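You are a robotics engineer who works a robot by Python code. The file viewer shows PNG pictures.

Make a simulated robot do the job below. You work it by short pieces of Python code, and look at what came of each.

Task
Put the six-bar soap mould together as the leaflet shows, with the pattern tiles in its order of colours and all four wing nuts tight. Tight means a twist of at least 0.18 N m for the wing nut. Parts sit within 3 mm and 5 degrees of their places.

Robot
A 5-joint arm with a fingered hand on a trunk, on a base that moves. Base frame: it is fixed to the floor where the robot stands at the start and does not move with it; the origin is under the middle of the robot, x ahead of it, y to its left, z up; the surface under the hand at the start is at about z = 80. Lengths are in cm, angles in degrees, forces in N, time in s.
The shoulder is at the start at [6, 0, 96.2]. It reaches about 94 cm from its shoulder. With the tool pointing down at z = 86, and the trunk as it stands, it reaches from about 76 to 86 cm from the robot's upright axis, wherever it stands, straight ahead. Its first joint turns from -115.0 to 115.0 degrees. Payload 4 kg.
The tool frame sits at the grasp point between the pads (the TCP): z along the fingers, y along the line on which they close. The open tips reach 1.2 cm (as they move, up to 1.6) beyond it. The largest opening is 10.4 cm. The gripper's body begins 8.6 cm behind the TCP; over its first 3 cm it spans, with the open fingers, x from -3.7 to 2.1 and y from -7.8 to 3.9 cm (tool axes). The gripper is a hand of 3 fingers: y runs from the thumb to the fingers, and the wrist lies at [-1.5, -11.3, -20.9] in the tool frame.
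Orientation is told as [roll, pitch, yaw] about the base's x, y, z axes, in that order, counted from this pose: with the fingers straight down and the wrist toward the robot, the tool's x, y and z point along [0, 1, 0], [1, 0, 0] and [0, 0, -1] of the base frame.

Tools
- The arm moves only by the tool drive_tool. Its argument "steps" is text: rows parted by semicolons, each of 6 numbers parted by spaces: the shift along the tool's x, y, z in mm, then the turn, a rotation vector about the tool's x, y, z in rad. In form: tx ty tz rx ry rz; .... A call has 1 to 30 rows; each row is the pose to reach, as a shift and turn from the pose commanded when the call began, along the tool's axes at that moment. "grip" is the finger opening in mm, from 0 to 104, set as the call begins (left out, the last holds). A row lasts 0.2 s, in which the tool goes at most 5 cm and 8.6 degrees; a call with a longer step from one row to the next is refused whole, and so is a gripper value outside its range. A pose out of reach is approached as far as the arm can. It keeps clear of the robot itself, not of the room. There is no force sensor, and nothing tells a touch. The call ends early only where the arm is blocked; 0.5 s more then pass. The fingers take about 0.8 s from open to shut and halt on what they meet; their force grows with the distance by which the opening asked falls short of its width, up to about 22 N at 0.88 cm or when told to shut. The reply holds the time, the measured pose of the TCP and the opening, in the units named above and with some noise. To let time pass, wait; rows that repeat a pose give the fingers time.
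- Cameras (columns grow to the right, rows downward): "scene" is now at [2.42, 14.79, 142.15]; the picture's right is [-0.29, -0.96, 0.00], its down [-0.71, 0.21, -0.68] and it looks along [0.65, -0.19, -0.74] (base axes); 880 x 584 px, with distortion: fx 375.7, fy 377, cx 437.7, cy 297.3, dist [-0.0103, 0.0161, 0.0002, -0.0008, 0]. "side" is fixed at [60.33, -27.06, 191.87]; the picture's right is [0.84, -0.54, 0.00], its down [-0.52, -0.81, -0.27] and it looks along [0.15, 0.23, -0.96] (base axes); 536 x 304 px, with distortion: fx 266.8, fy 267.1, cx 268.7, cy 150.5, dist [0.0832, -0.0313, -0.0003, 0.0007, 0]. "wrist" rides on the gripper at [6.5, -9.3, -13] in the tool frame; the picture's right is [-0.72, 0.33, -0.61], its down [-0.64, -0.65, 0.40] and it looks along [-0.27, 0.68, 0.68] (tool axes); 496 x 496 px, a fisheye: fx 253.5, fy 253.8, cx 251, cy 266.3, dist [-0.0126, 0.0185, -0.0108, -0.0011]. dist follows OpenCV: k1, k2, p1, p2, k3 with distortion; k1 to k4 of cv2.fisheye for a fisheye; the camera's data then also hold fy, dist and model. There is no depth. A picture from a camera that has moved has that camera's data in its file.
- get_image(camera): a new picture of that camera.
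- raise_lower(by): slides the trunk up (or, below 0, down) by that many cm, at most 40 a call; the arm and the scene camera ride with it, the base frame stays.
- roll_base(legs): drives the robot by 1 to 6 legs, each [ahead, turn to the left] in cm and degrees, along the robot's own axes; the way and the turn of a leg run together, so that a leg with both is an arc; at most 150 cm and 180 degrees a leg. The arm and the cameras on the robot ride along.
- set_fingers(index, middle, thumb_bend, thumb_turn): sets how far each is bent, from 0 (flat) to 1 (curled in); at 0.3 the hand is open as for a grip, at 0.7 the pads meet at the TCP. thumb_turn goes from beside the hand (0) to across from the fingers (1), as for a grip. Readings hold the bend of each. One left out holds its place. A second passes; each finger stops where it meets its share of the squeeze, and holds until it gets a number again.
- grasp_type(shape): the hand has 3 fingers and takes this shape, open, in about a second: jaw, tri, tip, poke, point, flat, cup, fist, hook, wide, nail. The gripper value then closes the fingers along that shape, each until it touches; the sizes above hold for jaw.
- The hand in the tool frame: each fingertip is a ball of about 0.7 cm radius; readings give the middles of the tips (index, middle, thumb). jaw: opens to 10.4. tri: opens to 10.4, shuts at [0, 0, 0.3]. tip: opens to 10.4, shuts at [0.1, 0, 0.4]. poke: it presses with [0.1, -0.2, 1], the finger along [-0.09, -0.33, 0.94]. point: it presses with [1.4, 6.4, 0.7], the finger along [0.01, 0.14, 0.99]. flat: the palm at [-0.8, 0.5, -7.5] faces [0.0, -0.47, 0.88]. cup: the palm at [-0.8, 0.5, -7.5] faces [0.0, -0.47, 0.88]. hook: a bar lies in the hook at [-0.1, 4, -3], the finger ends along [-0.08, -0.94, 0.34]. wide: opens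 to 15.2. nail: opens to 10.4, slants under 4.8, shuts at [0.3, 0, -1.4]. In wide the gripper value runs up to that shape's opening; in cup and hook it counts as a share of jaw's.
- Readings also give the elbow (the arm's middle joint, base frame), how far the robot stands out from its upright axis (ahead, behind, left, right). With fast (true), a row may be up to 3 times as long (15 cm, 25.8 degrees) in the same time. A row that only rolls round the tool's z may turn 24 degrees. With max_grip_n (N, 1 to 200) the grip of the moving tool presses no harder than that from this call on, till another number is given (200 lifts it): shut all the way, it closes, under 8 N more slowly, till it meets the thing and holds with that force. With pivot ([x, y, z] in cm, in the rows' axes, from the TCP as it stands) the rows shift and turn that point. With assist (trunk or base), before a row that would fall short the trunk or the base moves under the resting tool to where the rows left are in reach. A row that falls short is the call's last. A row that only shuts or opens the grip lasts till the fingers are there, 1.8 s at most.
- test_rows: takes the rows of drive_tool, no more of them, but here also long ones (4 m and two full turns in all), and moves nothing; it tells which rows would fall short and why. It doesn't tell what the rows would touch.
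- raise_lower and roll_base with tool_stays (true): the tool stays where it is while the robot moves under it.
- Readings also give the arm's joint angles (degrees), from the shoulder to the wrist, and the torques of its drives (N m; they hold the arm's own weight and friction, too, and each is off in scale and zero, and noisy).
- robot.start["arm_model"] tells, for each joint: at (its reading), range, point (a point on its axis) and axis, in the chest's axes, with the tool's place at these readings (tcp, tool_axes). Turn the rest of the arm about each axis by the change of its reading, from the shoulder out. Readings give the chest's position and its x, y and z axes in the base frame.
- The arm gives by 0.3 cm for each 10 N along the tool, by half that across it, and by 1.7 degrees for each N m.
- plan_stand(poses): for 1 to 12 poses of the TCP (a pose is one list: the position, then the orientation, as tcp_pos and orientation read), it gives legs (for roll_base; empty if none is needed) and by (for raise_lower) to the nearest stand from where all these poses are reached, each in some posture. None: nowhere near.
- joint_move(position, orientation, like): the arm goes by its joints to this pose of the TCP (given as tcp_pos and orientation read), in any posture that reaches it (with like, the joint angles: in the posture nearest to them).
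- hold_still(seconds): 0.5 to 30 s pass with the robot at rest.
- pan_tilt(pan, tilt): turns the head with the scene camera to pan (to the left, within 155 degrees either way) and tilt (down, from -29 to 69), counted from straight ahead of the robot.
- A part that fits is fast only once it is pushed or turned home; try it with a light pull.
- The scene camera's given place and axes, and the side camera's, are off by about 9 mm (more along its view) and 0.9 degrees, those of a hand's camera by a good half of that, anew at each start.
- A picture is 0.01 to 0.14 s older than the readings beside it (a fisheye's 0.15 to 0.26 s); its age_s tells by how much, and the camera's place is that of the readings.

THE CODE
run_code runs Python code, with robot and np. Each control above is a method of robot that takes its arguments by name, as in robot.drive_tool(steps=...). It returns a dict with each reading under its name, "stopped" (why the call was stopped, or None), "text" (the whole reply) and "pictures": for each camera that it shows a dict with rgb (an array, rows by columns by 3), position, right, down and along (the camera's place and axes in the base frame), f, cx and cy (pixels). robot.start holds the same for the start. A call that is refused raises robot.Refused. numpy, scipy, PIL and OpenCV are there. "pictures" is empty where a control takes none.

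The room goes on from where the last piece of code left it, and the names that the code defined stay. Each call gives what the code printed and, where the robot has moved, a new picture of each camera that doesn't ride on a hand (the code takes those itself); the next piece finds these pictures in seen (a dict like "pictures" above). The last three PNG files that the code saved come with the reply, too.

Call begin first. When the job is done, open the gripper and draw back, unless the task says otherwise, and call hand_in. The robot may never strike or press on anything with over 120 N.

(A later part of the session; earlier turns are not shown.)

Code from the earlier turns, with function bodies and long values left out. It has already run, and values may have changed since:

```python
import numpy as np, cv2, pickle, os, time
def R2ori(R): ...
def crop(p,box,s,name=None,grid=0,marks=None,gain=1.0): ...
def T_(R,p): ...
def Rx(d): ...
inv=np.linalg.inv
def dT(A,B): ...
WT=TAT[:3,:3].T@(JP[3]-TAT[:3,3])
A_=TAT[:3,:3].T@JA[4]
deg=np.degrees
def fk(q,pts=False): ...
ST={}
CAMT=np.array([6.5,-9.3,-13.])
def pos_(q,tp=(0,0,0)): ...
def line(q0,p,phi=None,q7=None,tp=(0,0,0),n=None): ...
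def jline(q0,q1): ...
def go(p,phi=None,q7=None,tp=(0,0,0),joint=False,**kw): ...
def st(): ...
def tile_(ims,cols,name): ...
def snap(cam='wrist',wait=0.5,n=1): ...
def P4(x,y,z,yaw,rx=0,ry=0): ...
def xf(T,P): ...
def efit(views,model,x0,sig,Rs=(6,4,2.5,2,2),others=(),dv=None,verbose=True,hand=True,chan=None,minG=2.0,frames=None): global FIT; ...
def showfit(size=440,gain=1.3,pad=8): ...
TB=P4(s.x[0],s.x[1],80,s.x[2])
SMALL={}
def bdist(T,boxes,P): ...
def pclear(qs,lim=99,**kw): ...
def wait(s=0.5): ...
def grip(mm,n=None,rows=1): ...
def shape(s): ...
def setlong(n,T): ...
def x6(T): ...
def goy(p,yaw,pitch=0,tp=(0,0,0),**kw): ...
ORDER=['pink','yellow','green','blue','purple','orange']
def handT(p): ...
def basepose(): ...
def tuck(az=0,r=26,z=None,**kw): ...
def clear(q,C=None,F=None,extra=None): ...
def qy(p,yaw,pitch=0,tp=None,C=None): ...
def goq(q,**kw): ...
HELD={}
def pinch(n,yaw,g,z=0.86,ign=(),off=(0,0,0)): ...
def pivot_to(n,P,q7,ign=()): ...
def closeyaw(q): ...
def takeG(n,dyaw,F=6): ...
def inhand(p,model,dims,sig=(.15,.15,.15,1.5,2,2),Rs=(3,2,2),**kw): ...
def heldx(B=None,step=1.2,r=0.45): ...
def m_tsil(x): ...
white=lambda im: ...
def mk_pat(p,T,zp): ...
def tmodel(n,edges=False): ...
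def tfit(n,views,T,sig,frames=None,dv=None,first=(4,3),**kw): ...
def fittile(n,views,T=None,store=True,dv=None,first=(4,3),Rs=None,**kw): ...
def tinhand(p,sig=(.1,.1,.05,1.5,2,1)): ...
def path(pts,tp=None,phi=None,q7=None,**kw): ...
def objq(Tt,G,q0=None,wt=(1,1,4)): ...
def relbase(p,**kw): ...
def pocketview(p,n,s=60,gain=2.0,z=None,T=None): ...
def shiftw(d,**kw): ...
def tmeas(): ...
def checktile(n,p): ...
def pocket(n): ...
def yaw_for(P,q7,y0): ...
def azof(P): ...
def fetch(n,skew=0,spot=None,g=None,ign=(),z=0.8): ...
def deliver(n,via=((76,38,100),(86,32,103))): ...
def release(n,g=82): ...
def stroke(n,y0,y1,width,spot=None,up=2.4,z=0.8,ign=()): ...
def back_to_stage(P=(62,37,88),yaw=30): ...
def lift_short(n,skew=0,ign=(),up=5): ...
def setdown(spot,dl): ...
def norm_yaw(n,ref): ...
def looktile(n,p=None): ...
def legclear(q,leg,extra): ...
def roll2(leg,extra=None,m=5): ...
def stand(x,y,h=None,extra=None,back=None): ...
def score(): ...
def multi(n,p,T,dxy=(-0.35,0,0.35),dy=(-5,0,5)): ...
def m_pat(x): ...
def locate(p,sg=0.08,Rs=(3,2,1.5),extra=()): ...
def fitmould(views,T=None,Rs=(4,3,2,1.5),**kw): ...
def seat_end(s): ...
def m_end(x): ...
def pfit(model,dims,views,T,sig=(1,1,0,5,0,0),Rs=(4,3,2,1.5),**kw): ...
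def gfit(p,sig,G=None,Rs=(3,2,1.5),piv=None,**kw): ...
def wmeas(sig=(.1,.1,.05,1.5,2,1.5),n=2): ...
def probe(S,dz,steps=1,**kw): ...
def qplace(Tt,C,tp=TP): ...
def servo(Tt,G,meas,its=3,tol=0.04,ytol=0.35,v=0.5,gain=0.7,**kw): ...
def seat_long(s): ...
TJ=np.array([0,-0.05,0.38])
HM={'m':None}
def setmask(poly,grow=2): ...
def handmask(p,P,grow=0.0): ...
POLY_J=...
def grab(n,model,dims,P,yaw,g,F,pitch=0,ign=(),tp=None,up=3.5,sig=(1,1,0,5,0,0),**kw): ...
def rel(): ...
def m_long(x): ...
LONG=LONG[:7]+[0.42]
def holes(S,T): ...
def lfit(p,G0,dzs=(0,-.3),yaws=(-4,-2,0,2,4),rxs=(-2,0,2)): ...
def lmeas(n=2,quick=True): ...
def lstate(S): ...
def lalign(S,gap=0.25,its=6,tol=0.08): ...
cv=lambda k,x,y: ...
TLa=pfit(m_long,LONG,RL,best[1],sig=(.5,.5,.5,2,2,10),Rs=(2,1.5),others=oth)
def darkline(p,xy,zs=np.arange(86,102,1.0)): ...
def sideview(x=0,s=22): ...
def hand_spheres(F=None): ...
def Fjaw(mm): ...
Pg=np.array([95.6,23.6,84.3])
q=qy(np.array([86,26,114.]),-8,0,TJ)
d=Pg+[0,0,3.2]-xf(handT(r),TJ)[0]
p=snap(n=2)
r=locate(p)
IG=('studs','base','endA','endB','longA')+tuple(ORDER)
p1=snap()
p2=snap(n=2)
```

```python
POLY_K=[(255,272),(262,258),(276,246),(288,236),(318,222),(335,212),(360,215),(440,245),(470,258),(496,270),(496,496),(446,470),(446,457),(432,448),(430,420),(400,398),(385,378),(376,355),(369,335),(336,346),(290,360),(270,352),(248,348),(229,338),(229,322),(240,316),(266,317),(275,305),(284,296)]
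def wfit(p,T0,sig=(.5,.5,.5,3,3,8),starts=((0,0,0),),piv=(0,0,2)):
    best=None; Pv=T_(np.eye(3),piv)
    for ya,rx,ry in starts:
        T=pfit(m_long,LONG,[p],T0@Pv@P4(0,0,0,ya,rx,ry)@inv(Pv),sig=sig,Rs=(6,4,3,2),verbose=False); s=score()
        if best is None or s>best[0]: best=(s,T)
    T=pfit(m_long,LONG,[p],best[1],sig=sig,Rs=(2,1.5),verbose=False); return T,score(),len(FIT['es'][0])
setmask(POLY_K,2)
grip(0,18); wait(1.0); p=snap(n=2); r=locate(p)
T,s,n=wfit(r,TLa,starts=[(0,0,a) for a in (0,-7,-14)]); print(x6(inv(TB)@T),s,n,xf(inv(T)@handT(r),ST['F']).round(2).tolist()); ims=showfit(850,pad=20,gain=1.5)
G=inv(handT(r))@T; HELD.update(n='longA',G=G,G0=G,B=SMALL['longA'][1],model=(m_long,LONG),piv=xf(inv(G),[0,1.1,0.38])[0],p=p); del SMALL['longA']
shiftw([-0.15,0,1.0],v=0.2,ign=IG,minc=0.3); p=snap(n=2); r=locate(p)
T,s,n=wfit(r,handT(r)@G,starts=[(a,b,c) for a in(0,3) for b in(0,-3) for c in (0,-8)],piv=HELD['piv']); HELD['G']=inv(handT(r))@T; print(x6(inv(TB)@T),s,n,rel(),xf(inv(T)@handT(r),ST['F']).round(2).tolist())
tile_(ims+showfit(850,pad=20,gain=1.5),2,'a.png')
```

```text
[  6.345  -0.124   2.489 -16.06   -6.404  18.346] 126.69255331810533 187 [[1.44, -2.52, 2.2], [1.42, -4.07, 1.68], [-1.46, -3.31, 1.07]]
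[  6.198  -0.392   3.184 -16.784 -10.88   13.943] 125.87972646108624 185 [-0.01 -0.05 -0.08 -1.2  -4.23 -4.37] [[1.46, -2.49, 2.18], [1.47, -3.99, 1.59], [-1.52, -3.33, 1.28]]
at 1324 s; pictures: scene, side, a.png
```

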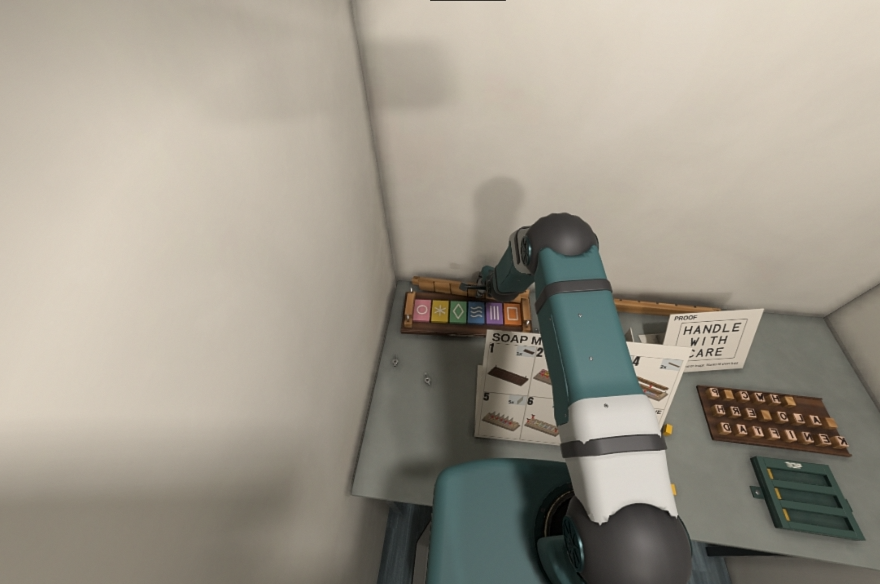

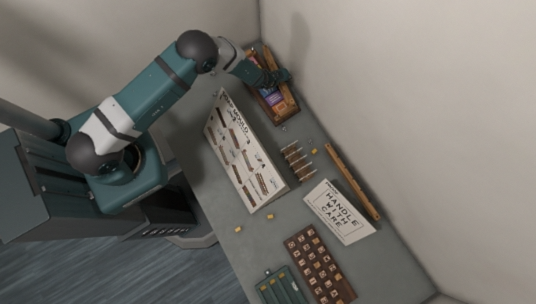

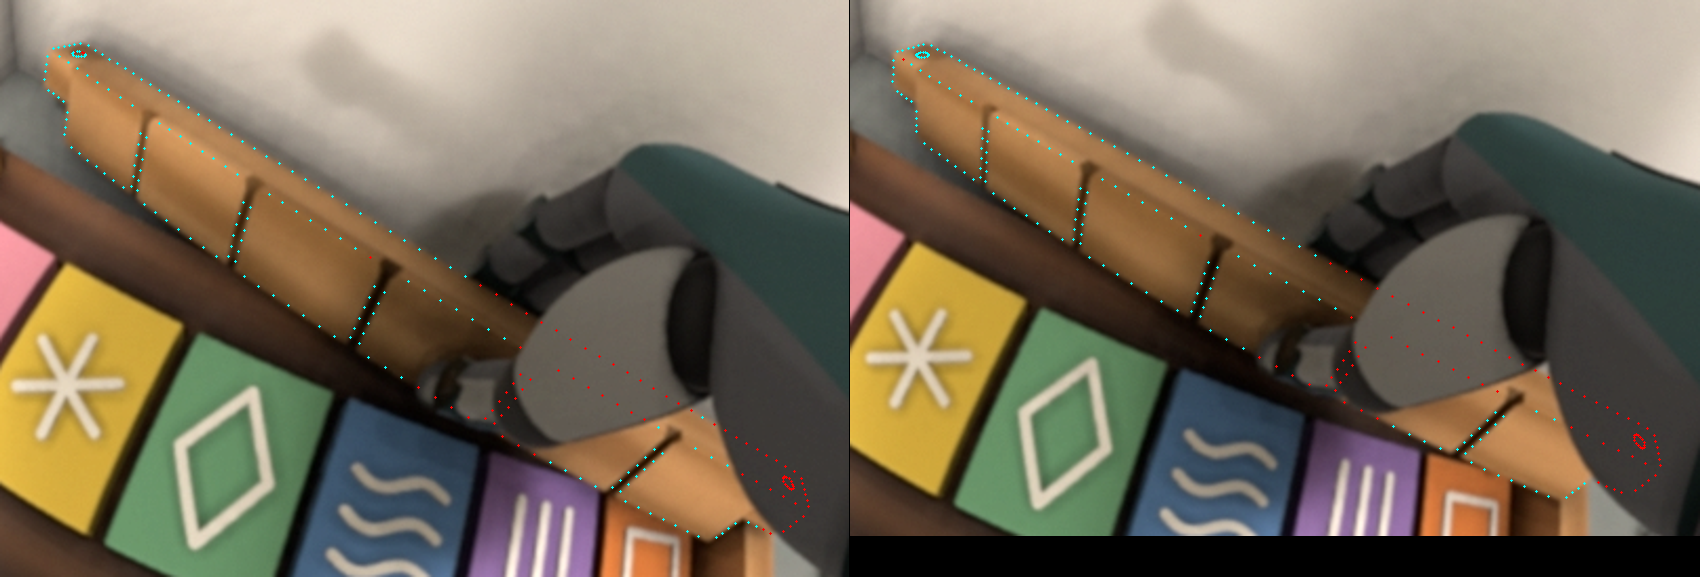

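```python
def wstate(wide=False):
    p=snap(n=2); r=locate(p)
    S=[(a,b,c) for a in((-3,0,3) if wide else (0,)) for b in(0,-3,3) for c in ((0,-8) if wide else (0,))]
    T,s,n=wfit(r,handT(r)@HELD['G'],starts=S,piv=HELD['piv'])
    if s<0.55*n or s<90: T,s,n=wfit(r,handT(r)@HELD['G'],starts=[(a,b,c) for a in(-5,-2.5,0,2.5,5) for b in(-5,-2.5,0,2.5,5) for c in (0,-8)],piv=HELD['piv'])
    HELD['ims']=showfit(850,pad=20,gain=1.5); HELD['last']=r; HELD['raw']=p
    assert s>0.5*n and s>80,('bad fit',s,n)
    HELD['G']=inv(handT(r))@T; L=inv(TB)@T; Fp=xf(inv(HELD['G']),ST['F'])
    print('t',ST['r']['time_s'],x6(L).round(2),'s',round(s),n,'rel',rel(),'tipz',Fp[:,2].round(2),'ends',xf(L,[[0,15.67,0],[0,-15.67,0]]).round(2).tolist())
    assert Fp[:,2].max()<3.3 or not HELD.get('chk',True),'slipping'
    return handT(r),HELD['G']
ims=[]
for i in range(2):
    shiftw([-0.2,0,1.0],v=0.25,ign=IG,minc=0.3); wstate(True); ims+=HELD['ims']
tile_(ims,2,'a.png')
```

```text
t 1325.8 [  5.99  -0.53   4.09 -16.93 -14.48  12.51] s 125 185 rel [-0.01 -0.07 -0.08 -1.48 -7.76 -5.79] tipz [2.19 1.5  1.3 ] ends [[9.6, 14.23, 0.27], [2.38, -15.29, 7.92]]
t 1328.1 [  5.75  -0.66   5.04 -17.45 -16.91  12.17] s 121 181 rel [  0.01  -0.08  -0.06  -2.08 -10.03  -6.04] tipz [2.3  1.45 1.35] ends [[9.33, 13.93, 0.58], [2.17, -15.25, 9.49]]
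at 1328 s; pictures: scene, side, a.png
```

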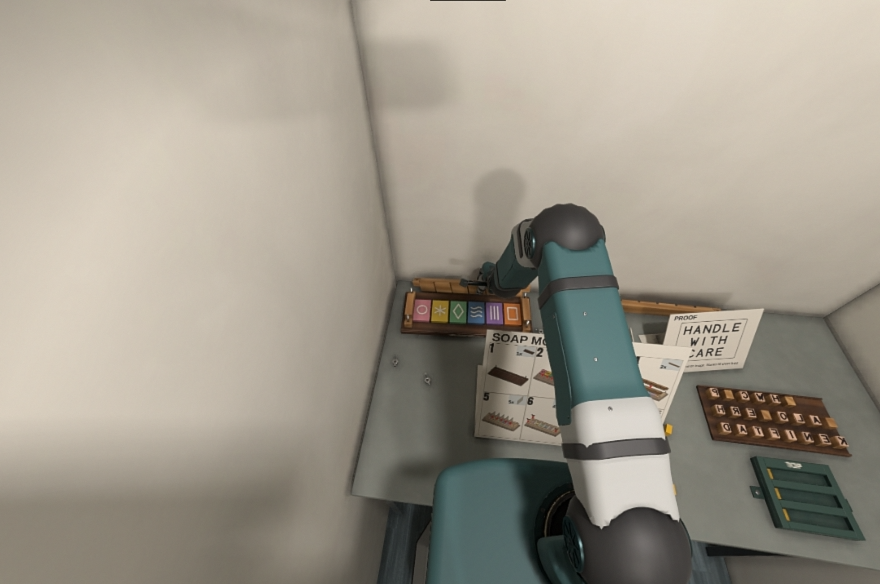

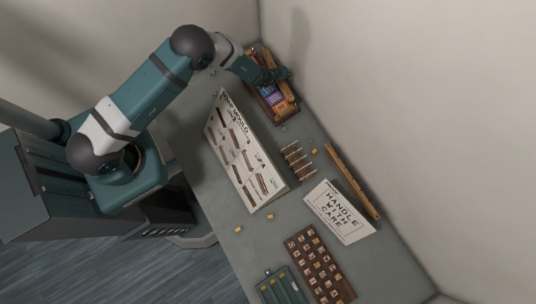

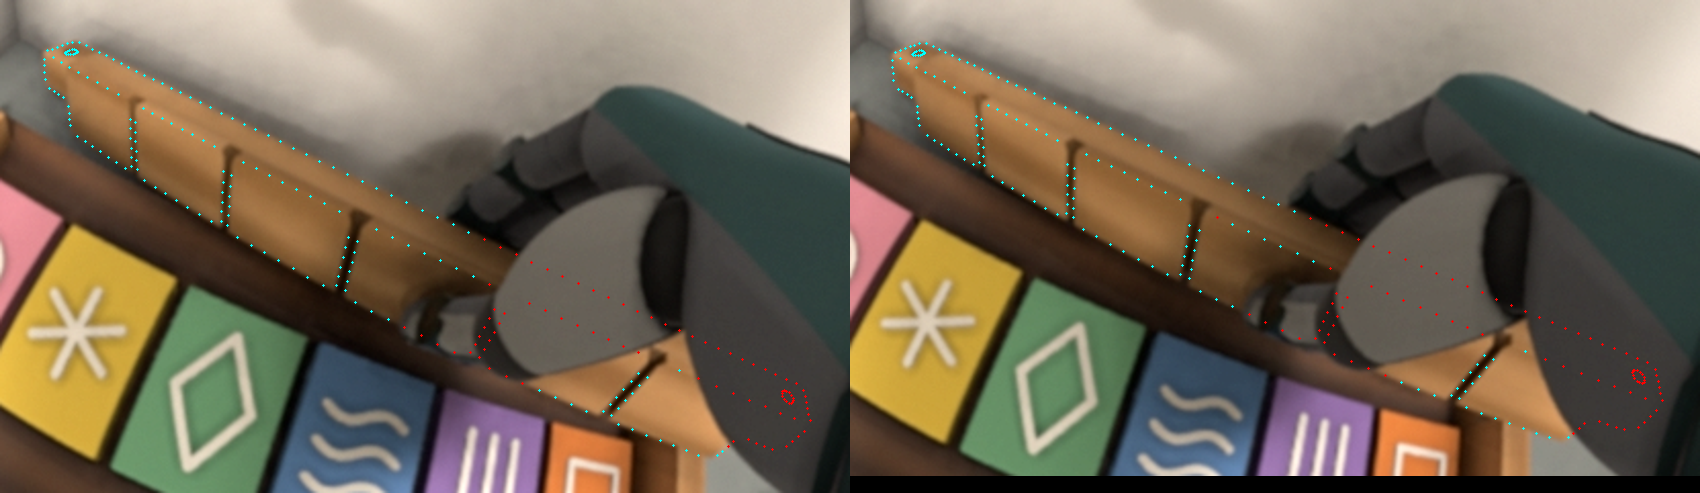

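```python
PIV=np.array([0,1.1,0.38])
def pred(q): return inv(TB)@ST['C0']@fk(q)@HELD['G']
P=pos_(ST['qc'],PIV); go(P+[-0.8,0,7.0],tp=PIV,v=0.7,ign=IG,minc=0.3); wstate(True)
P=pos_(ST['qc'],PIV); goy(P+[-0.5,0,3.0],2.0,0,PIV,v=0.5,w=1.2,ign=IG); wstate(True)
tile_(HELD['ims'],1,'a.png'); st()
```

```text
t 1331.5 [  4.92  -0.72  11.86 -17.85 -18.5   11.38] s 122 175 rel [ -0.01  -0.03  -0.03  -2.59 -11.47  -6.83] tipz [2.1  1.37 1.3 ] ends [[8.54, 13.73, 6.99], [1.3, -15.16, 16.74]]
t 1335.0 [  4.08  -0.99  14.63  -9.65 -26.53  10.37] s 127 178 rel [ -0.01  -0.03  -0.03  -2.85 -11.87  -6.63] tipz [2.11 1.37 1.3 ] ends [[5.19, 13.04, 7.74], [2.97, -15.03, 21.51]]
t 1335.0 tcp [94.01, 23.4, 97.81] [6.5, 0.3, 1.8] gap 1.82 q [-10.5  51.7  98.5  -7.5  10.5] phi 142.7 err [ 0.09 -0.04 -0.1   0.28  0.22  0.23] base [27.82, 10.72, -0.2] cz 129.13
at 1335 s; pictures: scene, side, a.png
```

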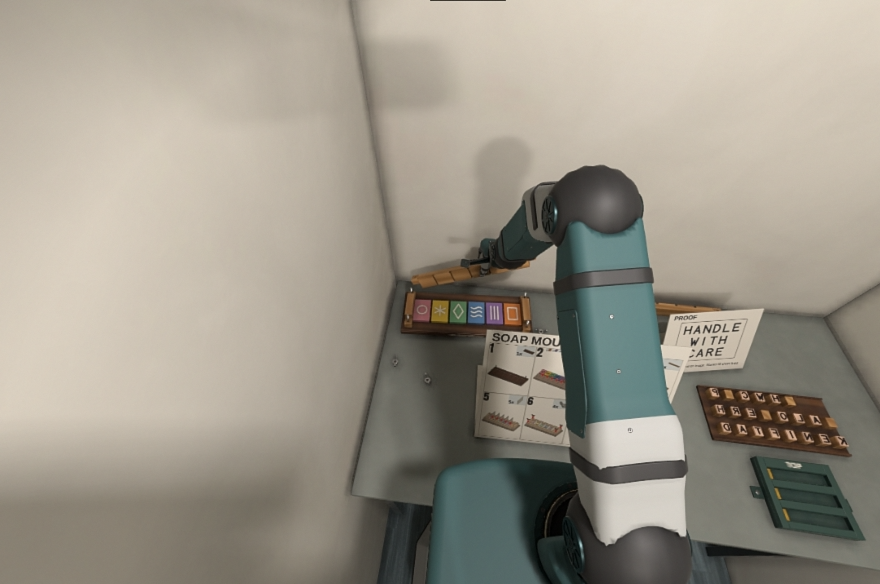

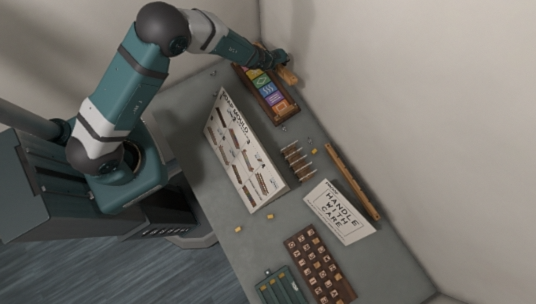

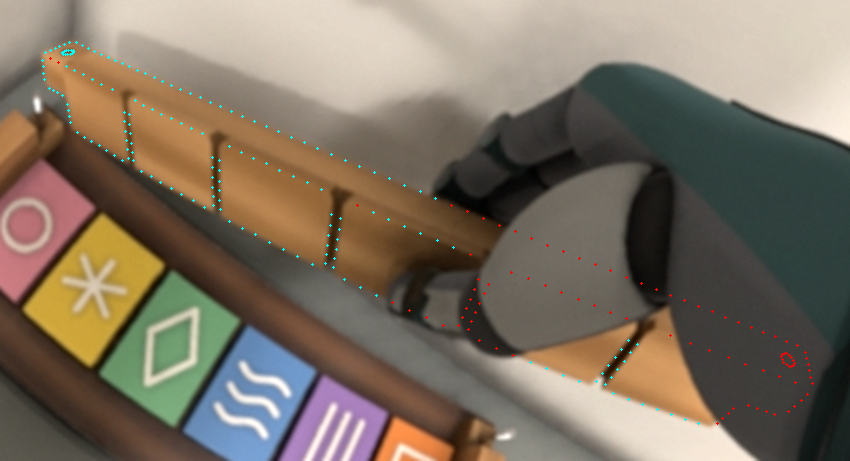

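```python
def movepart(pt,target,v=0.5):
    cur=xf(inv(TB)@handT(HELD['last'])@HELD['G'],pt)[0]; d=TB[:3,:3]@(np.array(target)-cur)
    goy(pos_(ST['qc'],PIV)+d,closeyaw(ST['qc']),0,PIV,v=v,w=1.2,ign=IG)
LC=[0,15.67,0]
movepart(LC,[1.9,16.6,7.8]); wstate(); movepart(LC,[1.9,16.6,5.9],0.3); wstate()
def arc(dth,v=0.35):
    L=inv(TB)@handT(HELD['last'])@HELD['G']; c=xf(L,LC)[0]; g=xf(L,HELD['piv'])[0]; c0=np.array([c[0],c[1],c[2]])
    g2=c0+Rx(dth)@(g-c0); G=HELD['G']; Pv=T_(np.eye(3),HELD['piv'])
    goy(pos_(ST['qc'],PIV)+TB[:3,:3]@(g2-g),closeyaw(ST['qc']),0,PIV,v=v,w=1.2,ign=IG); HELD['G']=G@Pv@P4(0,0,0,0,dth,0)@inv(Pv)
ims=[]
for d in (6,6,6): arc(d); wstate(True); ims+=HELD['ims']
tile_(ims[1:],2,'a.png'); st()
```

```text
t 1338.2 [  0.69   2.57  14.58  -7.03 -25.43   9.17] s 129 177 rel [ -0.06   0.    -0.07  -1.4  -13.84  -8.55] tipz [2.32 1.29 1.42] ends [[1.36, 16.75, 7.94], [0.02, -11.61, 21.22]]
t 1341.0 [  1.33   2.42  12.63  -7.46 -25.73   8.92] s 127 178 rel [ -0.07   0.02  -0.05  -1.73 -13.93  -8.64] tipz [2.3  1.27 1.4 ] ends [[2.12, 16.56, 5.91], [0.55, -11.71, 19.35]]
t 1344.2 [  1.45   1.75  11.1   -8.17 -19.46   9.4 ] s 128 181 rel [-0.07  0.04 -0.04 -2.15 -6.95 -8.02] tipz [2.19 1.39 1.36] ends [[2.7, 16.5, 5.95], [0.19, -12.99, 16.25]]
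t 1346.8 [  1.49   1.47   9.57  -7.54 -13.76   8.19] s 134 190 rel [-0.06  0.02 -0.01 -1.54 -1.29 -9.28] tipz [2.06 1.42 1.33] ends [[2.96, 16.63, 5.89], [0.02, -13.69, 13.26]]
t 1349.2 [ 1.54  1.1   7.96 -6.21 -7.72  6.55] s 142 196 rel [ -0.05  -0.01   0.02  -0.79   5.07 -11.06] tipz [1.93 1.44 1.36] ends [[2.98, 16.56, 5.87], [0.1, -14.36, 10.05]]
t 1349.2 tcp [91.29, 24.61, 90.26] [7.4, 0.1, 2.0] gap 1.73 q [-12.   60.4  99.2 -17.2  12.2] phi 142.4 err [ 0.08  0.03 -0.03  0.1  -0.07  0.01] base [27.82, 10.72, -0.2] cz 129.13
at 1349 s; pictures: scene, side, a.png
```

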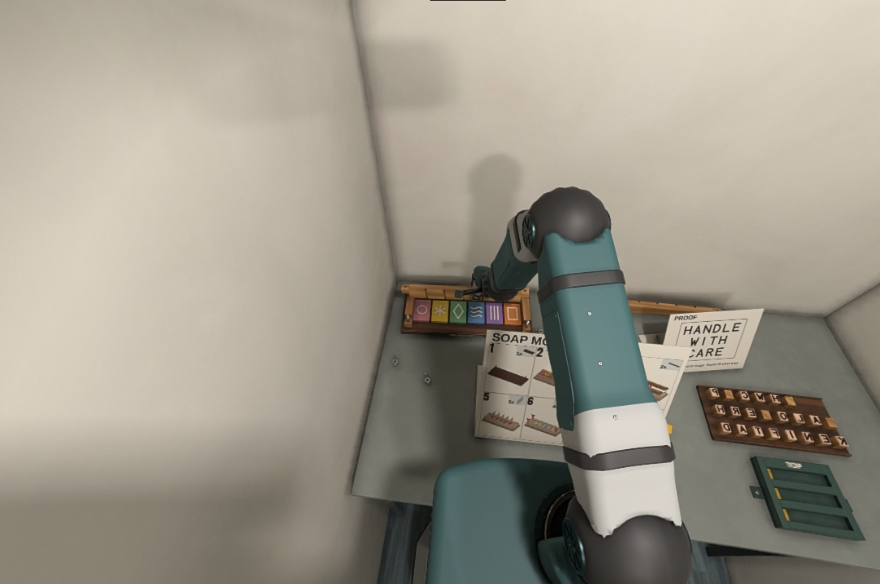

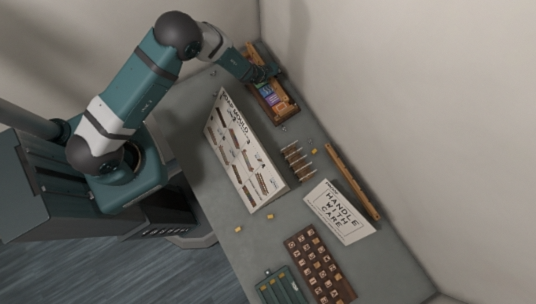

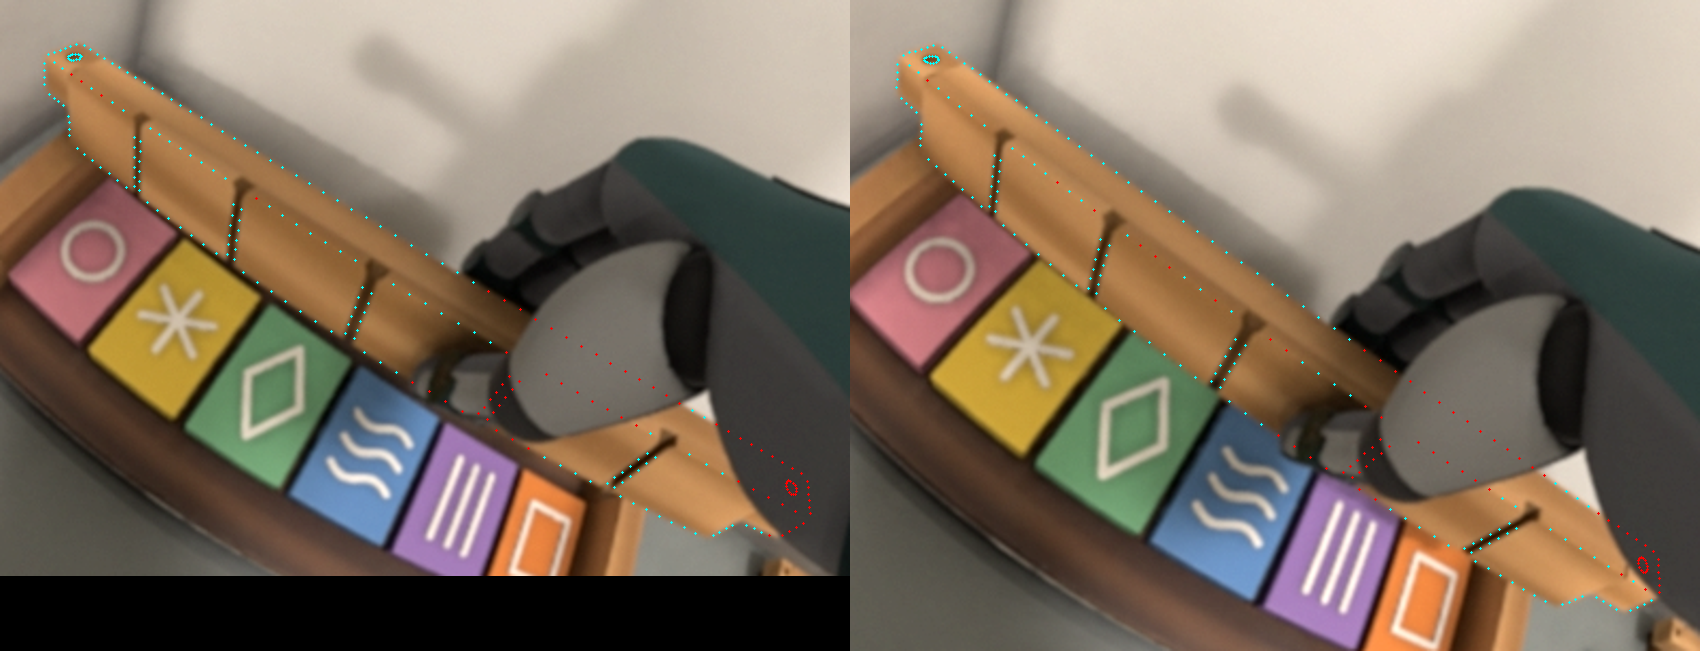

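```python
goy(pos_(ST['qc'],PIV)+[0,0,0.3],6.0,0,PIV,v=0.3,w=0.8,ign=IG); wstate(True)
arc(5); wstate(True); ims=HELD['ims']
rx=x6(inv(TB)@handT(HELD['last'])@HELD['G'])[4]; arc(2.6-rx); wstate(True)
tile_(ims+HELD['ims'],2,'a.png'); st()
```

```text
t 1351.8 [ 1.16  1.05  8.23  1.76 -8.81  4.28] s 139 189 rel [ -0.07  -0.08  -0.01   3.03   5.55 -13.91] tipz [1.92 1.41 1.45] ends [[0.5, 16.53, 5.83], [1.81, -14.42, 10.62]]
t 1354.4 [ 1.24  1.02  6.92  1.58 -3.98  4.65] s 157 212 rel [ -0.08  -0.04   0.05   2.78  10.79 -13.56] tipz [1.81 1.47 1.38] ends [[0.72, 16.64, 5.84], [1.76, -14.6, 8.0]]
t 1356.9 [1.24 1.02 5.07 0.98 2.95 3.96] s 171 231 rel [ -0.1   -0.01   0.1    2.13  17.98 -14.11] tipz [1.66 1.55 1.37] ends [[1.03, 16.66, 5.87], [1.45, -14.63, 4.26]]
t 1356.9 tcp [91.24, 24.07, 86.74] [4.1, 0.0, 6.0] gap 1.72 q [-11.9  65.6  95.6 -18.4   7. ] phi 142.8 err [ 0.1  -0.04  0.02 -0.   -0.09 -0.  ] base [27.82, 10.72, -0.2] cz 129.13
at 1357 s; pictures: scene, side, a.png
```

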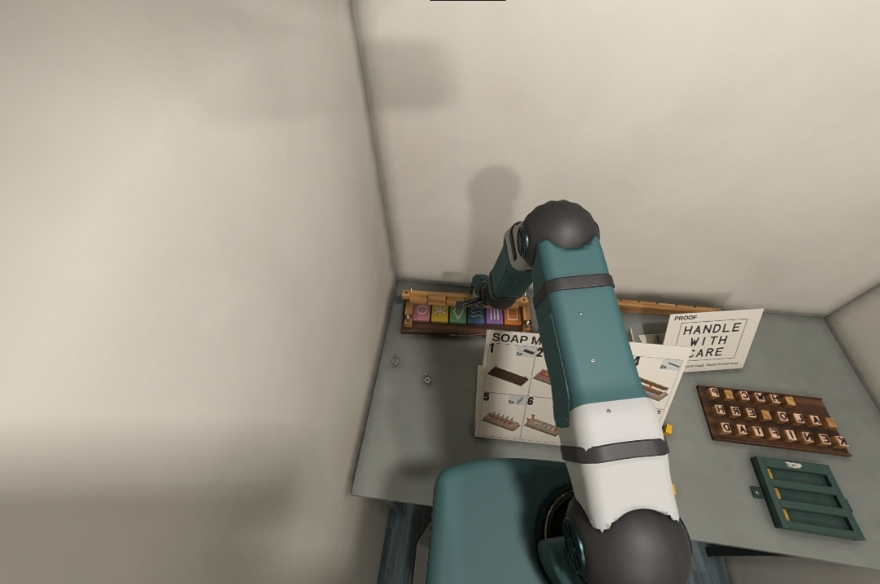

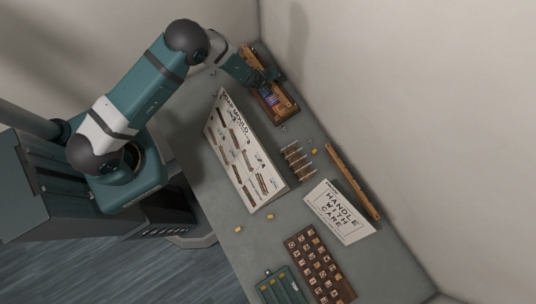

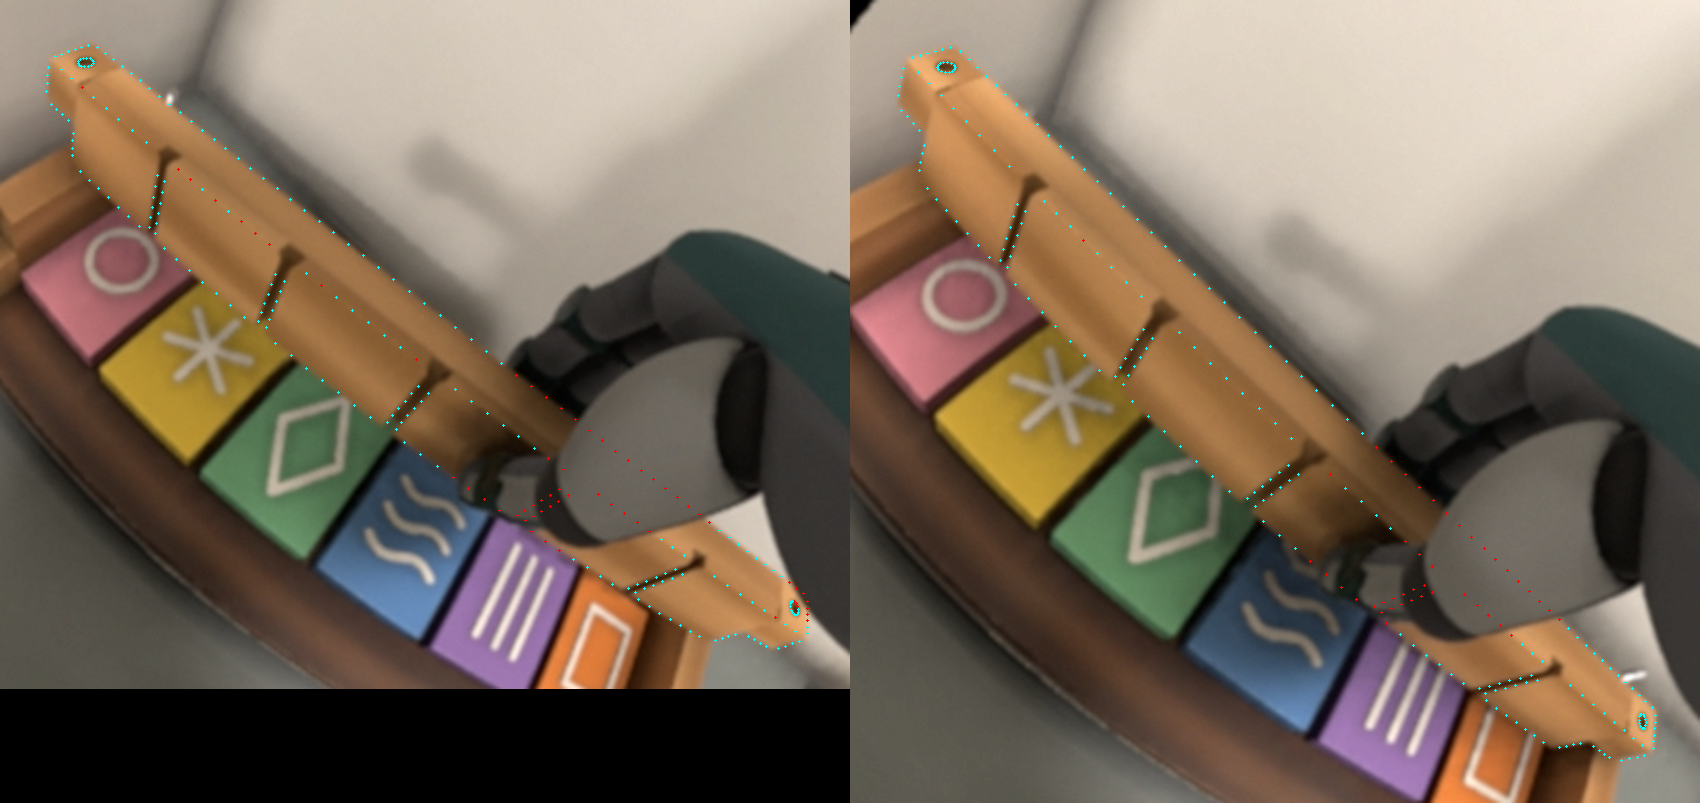

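```python
shiftw([0,0,-0.22],v=0.15,ign=IG); T0=handT(HELD['last'])@HELD['G']; grip(0,5); grip(52,rows=4); HELD.clear(); HM['m']=None
shiftw([0.6,0,3.6],v=0.8,ign=IG); p=snap(n=2); r=locate(p)
T,s,n=wfit(r,T0,starts=[(0,0,0),(0,0,-4),(-1.5,0,-4),(1.5,0,-4)],piv=(0,0,0)); setlong('longA',T); print(x6(inv(TB)@T),s,n,dT(handT(p),handT(r)))
tile_(showfit(900,pad=20,gain=1.5),1,'a.png')
```

```text
[1.287 0.956 4.924 1.055 3.195 0.418] 154.07203021925443 214 [-0.041  0.015 -0.063 -0.024  0.055  0.001]
at 1362 s; pictures: scene, side, a.png
```

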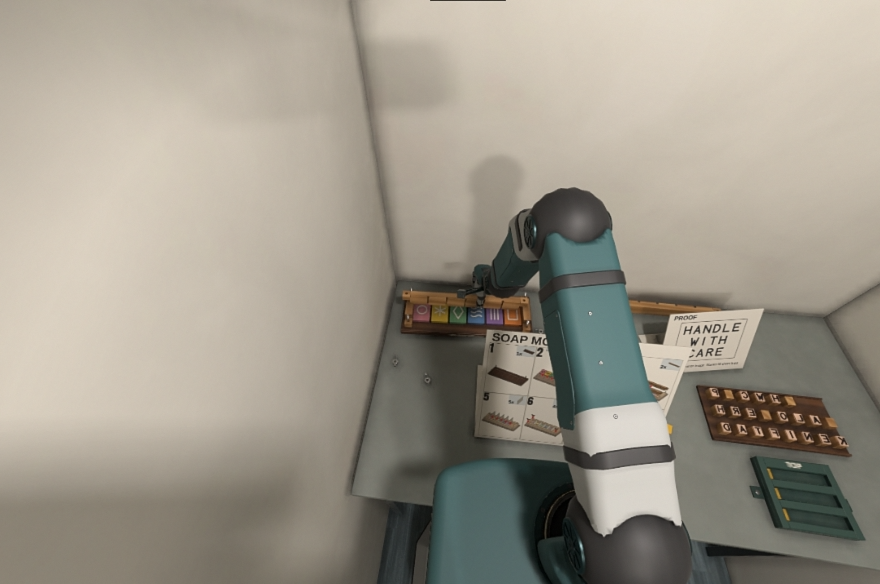

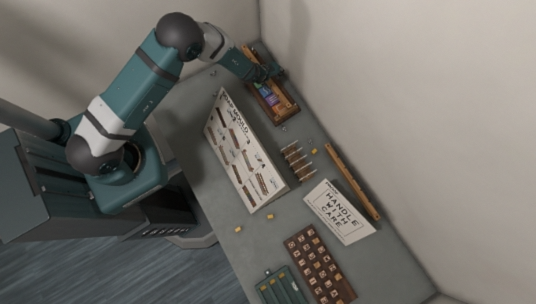

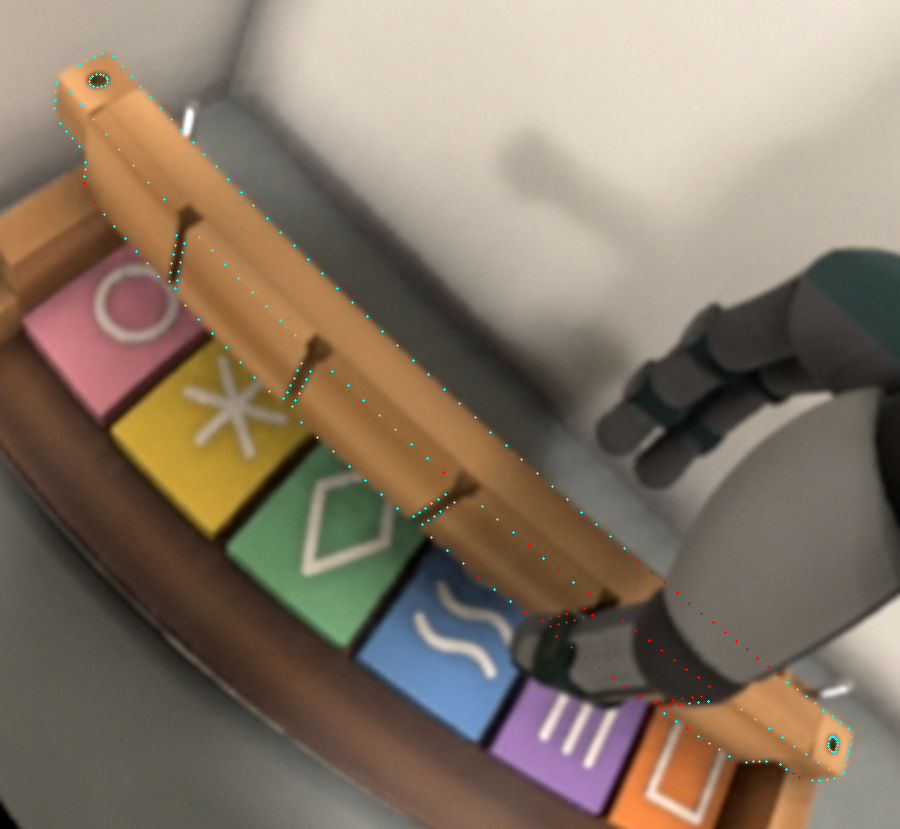

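```python
def lgrab(n,yp,z=2.0,F=14,pitch=0,dyaw=0,g=36,ign=('endA','endB','studs')):
    T=SMALL[n][0]; P=xf(T,[0,yp,z])[0]; a=(x6(T)[3]+90)%180-90+dyaw
    grip(g); goy(P+[0,0,3.6],a,pitch,TJ,ign=(n,)+ign,v=2); goy(P+[0,0,1.0],a,pitch,TJ,v=0.8,ign=(n,)+ign,minc=0.5)
    p=snap(); r=locate(p); d=P+[0,0,1.0]-xf(handT(r),TJ)[0]; shiftw(d*0.7+[0,0,-1.0],ign=(n,)+ign,v=0.4,minc=0.5)
    grip(0,3); wait(0.5); grip(0,F); wait(0.5); setmask(POLY_J,3); p=snap(n=2); r=locate(p)
    T,s,k=wfit(r,T,starts=[(0,0,0),(1,0,0),(-1,0,0)],piv=(0,yp,z)); G=inv(handT(r))@T; print('grab',x6(inv(TB)@T).round(2),round(s),k,ST['F'].ravel())
    HELD.update(n=n,G=G,G0=G,B=SMALL[n][1],model=(m_long,LONG),piv=xf(inv(G),TJ)[0],p=p,last=r); del SMALL[n]; print('piv',HELD['piv'])
def hole_err(sx,sy):
    """hole bottom minus stud tip, mould frame"""
    L=inv(TB)@handT(HELD['last'])@HELD['G']; k=sy*np.sign(L[1,1])
    return xf(L,[0,16.76*k,1.72])[0]-[4.75*sx,16.76*sy,7.0]
def endmove(sx,sy,target,gain=1.0,v=0.3,pitch=0,turn=True):
    e=np.array(target,float)-hole_err(sx,sy); L=inv(TB)@handT(HELD['last'])@HELD['G']
    yg=xf(L,HELD['piv'])[0][1]*sy; k=(yg+16.76)/33.52; d=e*[k,1,k]*gain; dy=-sy*deg(e[0]*gain/33.52)
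    goy(pos_(ST['qc'],TJ)+TB[:3,:3]@d,closeyaw(ST['qc'])+dy*turn,pitch,TJ,v=v,w=0.8,ign=IG,minc=0.5)
    drx=sy*deg(e[2]*gain/33.52)*np.sign(L[1,1]); Pv=T_(np.eye(3),HELD['piv']); HELD['G']=HELD['G']@Pv@P4(0,0,0,0,drx,0)@inv(Pv)
def hs(sx,wide=False):
    wstate(wide); print('   L',hole_err(sx,1).round(2),'R',hole_err(sx,-1).round(2))
IG=('studs','base','endA','endB','longA')+tuple(ORDER)
lgrab('longA',8.0,dyaw=-2); print(hole_err(1,1))
e=hole_err(1,1); endmove(1,1,[e[0],e[1],0.75],turn=False); hs(1)
endmove(1,1,[-0.3,0.15,0.5],v=0.4); hs(1,True)
tile_(HELD['ims'],1,'a.png'); st()
```

```text
grab [ 1.18  0.95  4.92  1.39  3.21 -0.02] 114 154 [ 0.62  1.25  0.32 -1.08  1.38  0.4   0.04 -1.6   0.3 ]
piv [0.111 7.921 2.058]
[-3.978  0.821  0.575]
t 1374.3 [1.25 0.94 4.91 1.09 3.26 0.33] s 116 156 rel [ 0.01 -0.   -0.03 -0.28  0.05  0.26] tipz [2.29 1.84 2.16] ends [[0.96, 16.58, 5.8], [1.55, -14.71, 4.02]]
   L [-3.8   0.81  0.58] R [-3.17  0.87 -1.33]
t 1377.8 [ 3.04  0.35  5.02 -5.22  3.75  0.56] s 115 146 rel [-0.03 -0.03  0.01 -0.58 -3.65  0.64] tipz [2.3  1.84 2.18] ends [[4.47, 15.92, 6.04], [1.6, -15.22, 3.99]]
   L [-0.17  0.13  0.83] R [-3.24  0.35 -1.36]
t 1377.8 tcp [94.43, 34.41, 87.97] [19.7, 0.1, -5.2] gap 1.58 q [-19.3  69.2  86.  -16.5  30.8] phi 138.7 err [-0.03  0.04 -0.16  0.07 -0.11  0.1 ] base [27.82, 10.72, -0.2] cz 129.13
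at 1378 s; pictures: scene, side, a.png
```

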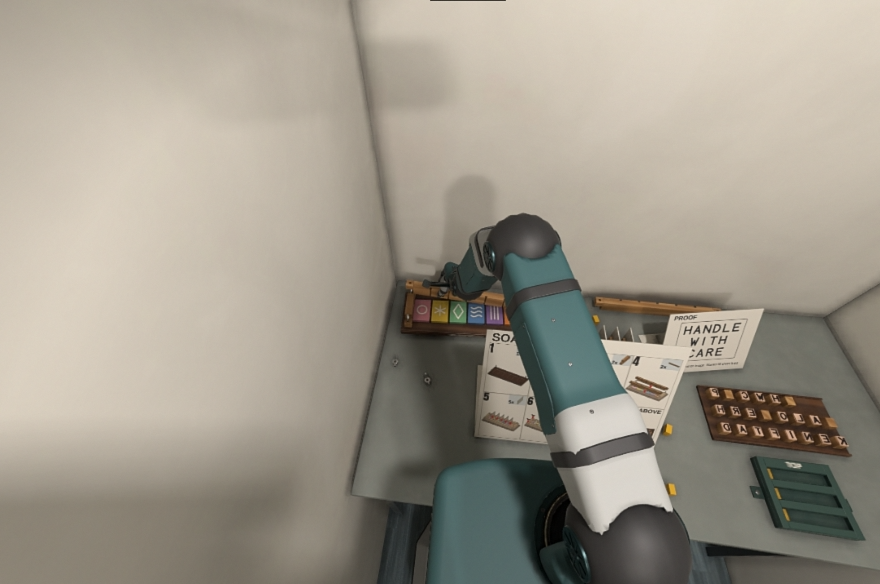

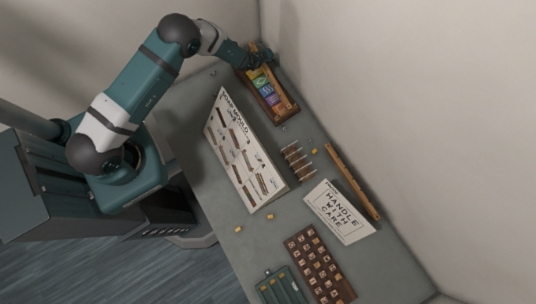

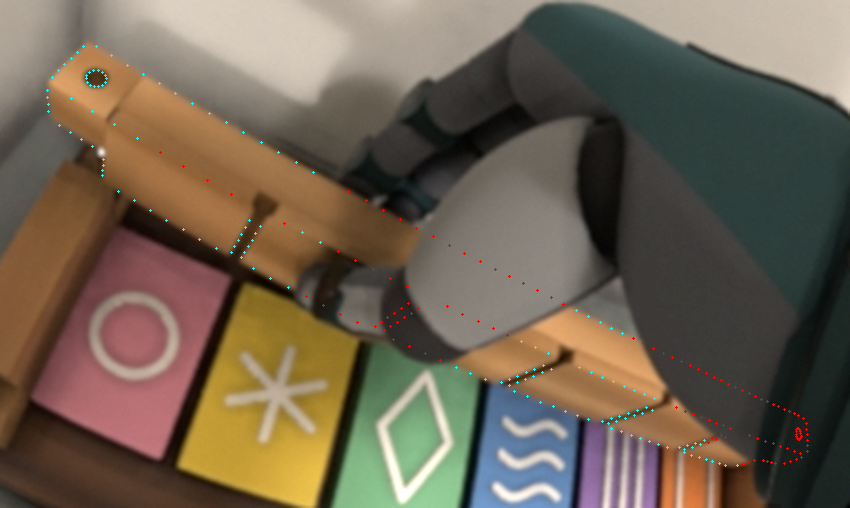

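```python
endmove(1,1,[0.08,-0.05,0.6],turn=False); hs(1)
endmove(1,1,[0.06,-0.04,0.15],turn=False,gain=0.9); hs(1)
for i in range(3):
    e=hole_err(1,1)
    if np.abs(e[:2]).max()<0.06: break
    endmove(1,1,[0.0,0.0,0.15],turn=False,gain=0.7); hs(1)
shiftw([0,0,-0.45],v=0.2,ign=IG,minc=0.5); hs(1)
tile_(HELD['ims'],1,'a.png'); st()
```

```text
t 1379.0 [ 3.12  0.26  4.88 -5.5   3.28  0.68] s 112 145 rel [-0.04 -0.02  0.02 -0.83 -4.04  0.77] tipz [2.29 1.82 2.16] ends [[4.63, 15.83, 5.77], [1.61, -15.31, 3.98]]
   L [-0.01  0.05  0.55] R [-3.24  0.26 -1.37]
t 1380.1 [ 3.12  0.17  4.87 -5.5   3.21  1.6 ] s 113 144 rel [-0.02  0.02  0.06 -0.9  -4.07  1.77] tipz [2.27 1.81 2.1 ] ends [[4.65, 15.74, 5.74], [1.6, -15.4, 3.99]]
   L [ 0.04 -0.04  0.52] R [-3.22  0.18 -1.36]
t 1381.9 [ 3.05  0.25  4.9  -5.52  3.02  5.73] s 108 144 rel [ 0.02  0.04  0.17 -1.48 -4.45  6.03] tipz [2.26 1.8  1.91] ends [[4.64, 15.82, 5.72], [1.47, -15.32, 4.08]]
   L [0.16 0.03 0.49] R [-3.23  0.25 -1.27]
t 1381.9 tcp [94.73, 34.27, 87.54] [19.7, -0.2, -5.3] gap 1.68 q [-19.1  70.2  84.9 -16.5  30.7] phi 138.6 err [ 0.24  0.09 -0.55 -0.24  0.15  0.09] base [27.82, 10.72, -0.2] cz 129.2
at 1382 s; pictures: scene, side, a.png
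```

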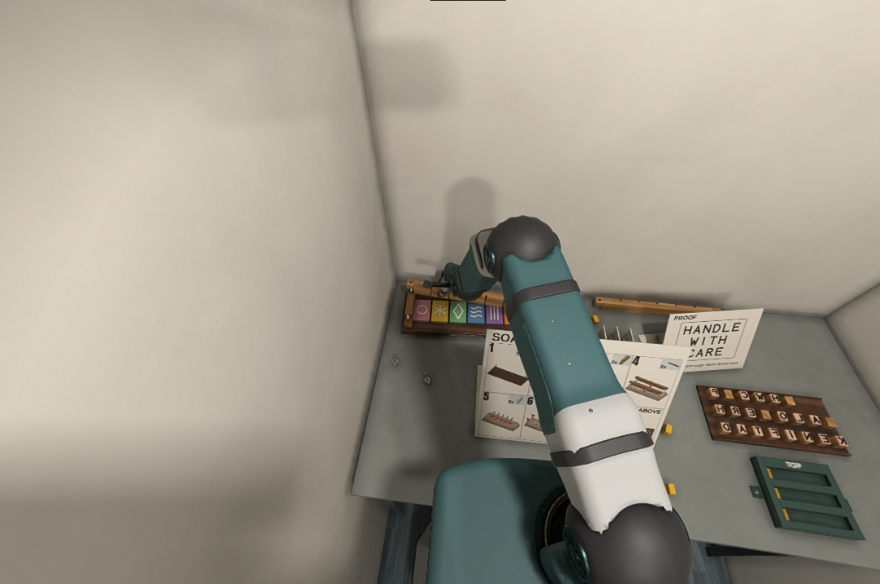

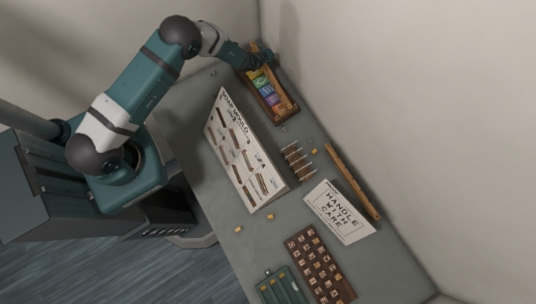

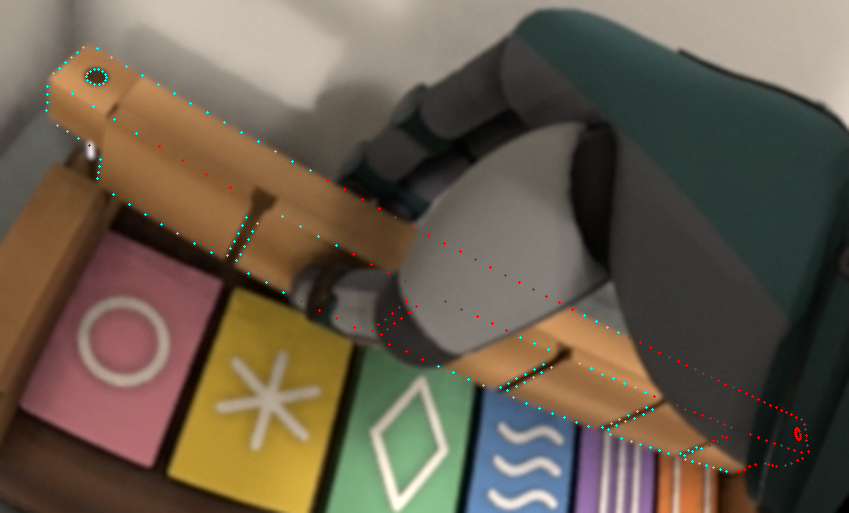

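```python
shiftw([0,0,0.95],v=0.25,ign=IG,minc=0.5); hs(1)
endmove(1,1,[0.4,-0.1,0.75],turn=False); hs(1)
endmove(1,1,[0.35,-0.05,0.22],turn=False); hs(1)
tile_(HELD['ims'],1,'a.png'); st()
```

```text
t 1384.2 [ 3.14  0.2   5.1  -5.62  3.84  2.93] s 114 148 rel [-0.01  0.04  0.1  -1.15 -3.52  3.08] tipz [2.21 1.7  2.06] ends [[4.72, 15.75, 6.15], [1.55, -15.35, 4.05]]
   L [ 0.16 -0.05  0.93] R [-3.23  0.2  -1.31]
t 1385.2 [ 3.25  0.06  4.98 -5.83  3.44  2.96] s 112 148 rel [-0.01  0.04  0.1  -1.29 -3.79  3.06] tipz [2.21 1.69 2.06] ends [[4.89, 15.62, 5.92], [1.61, -15.49, 4.04]]
   L [ 0.33 -0.17  0.7 ] R [-3.18  0.07 -1.31]
t 1386.7 [ 3.34  0.2   4.8  -5.91  2.88  2.94] s 113 147 rel [-0.02  0.04  0.11 -1.42 -4.41  3.03] tipz [2.21 1.68 2.06] ends [[4.99, 15.76, 5.59], [1.69, -15.36, 4.02]]
   L [ 0.44 -0.01  0.36] R [-3.09  0.22 -1.32]
t 1386.7 tcp [95.03, 34.39, 87.36] [19.6, 0.0, -5.3] gap 1.72 q [-19.   70.3  84.4 -16.   30.6] phi 138.7 err [ 0.08  0.2   0.07 -0.06  0.04  0.16] base [27.82, 10.72, -0.2] cz 129.21
at 1387 s; pictures: scene, side, a.png
```

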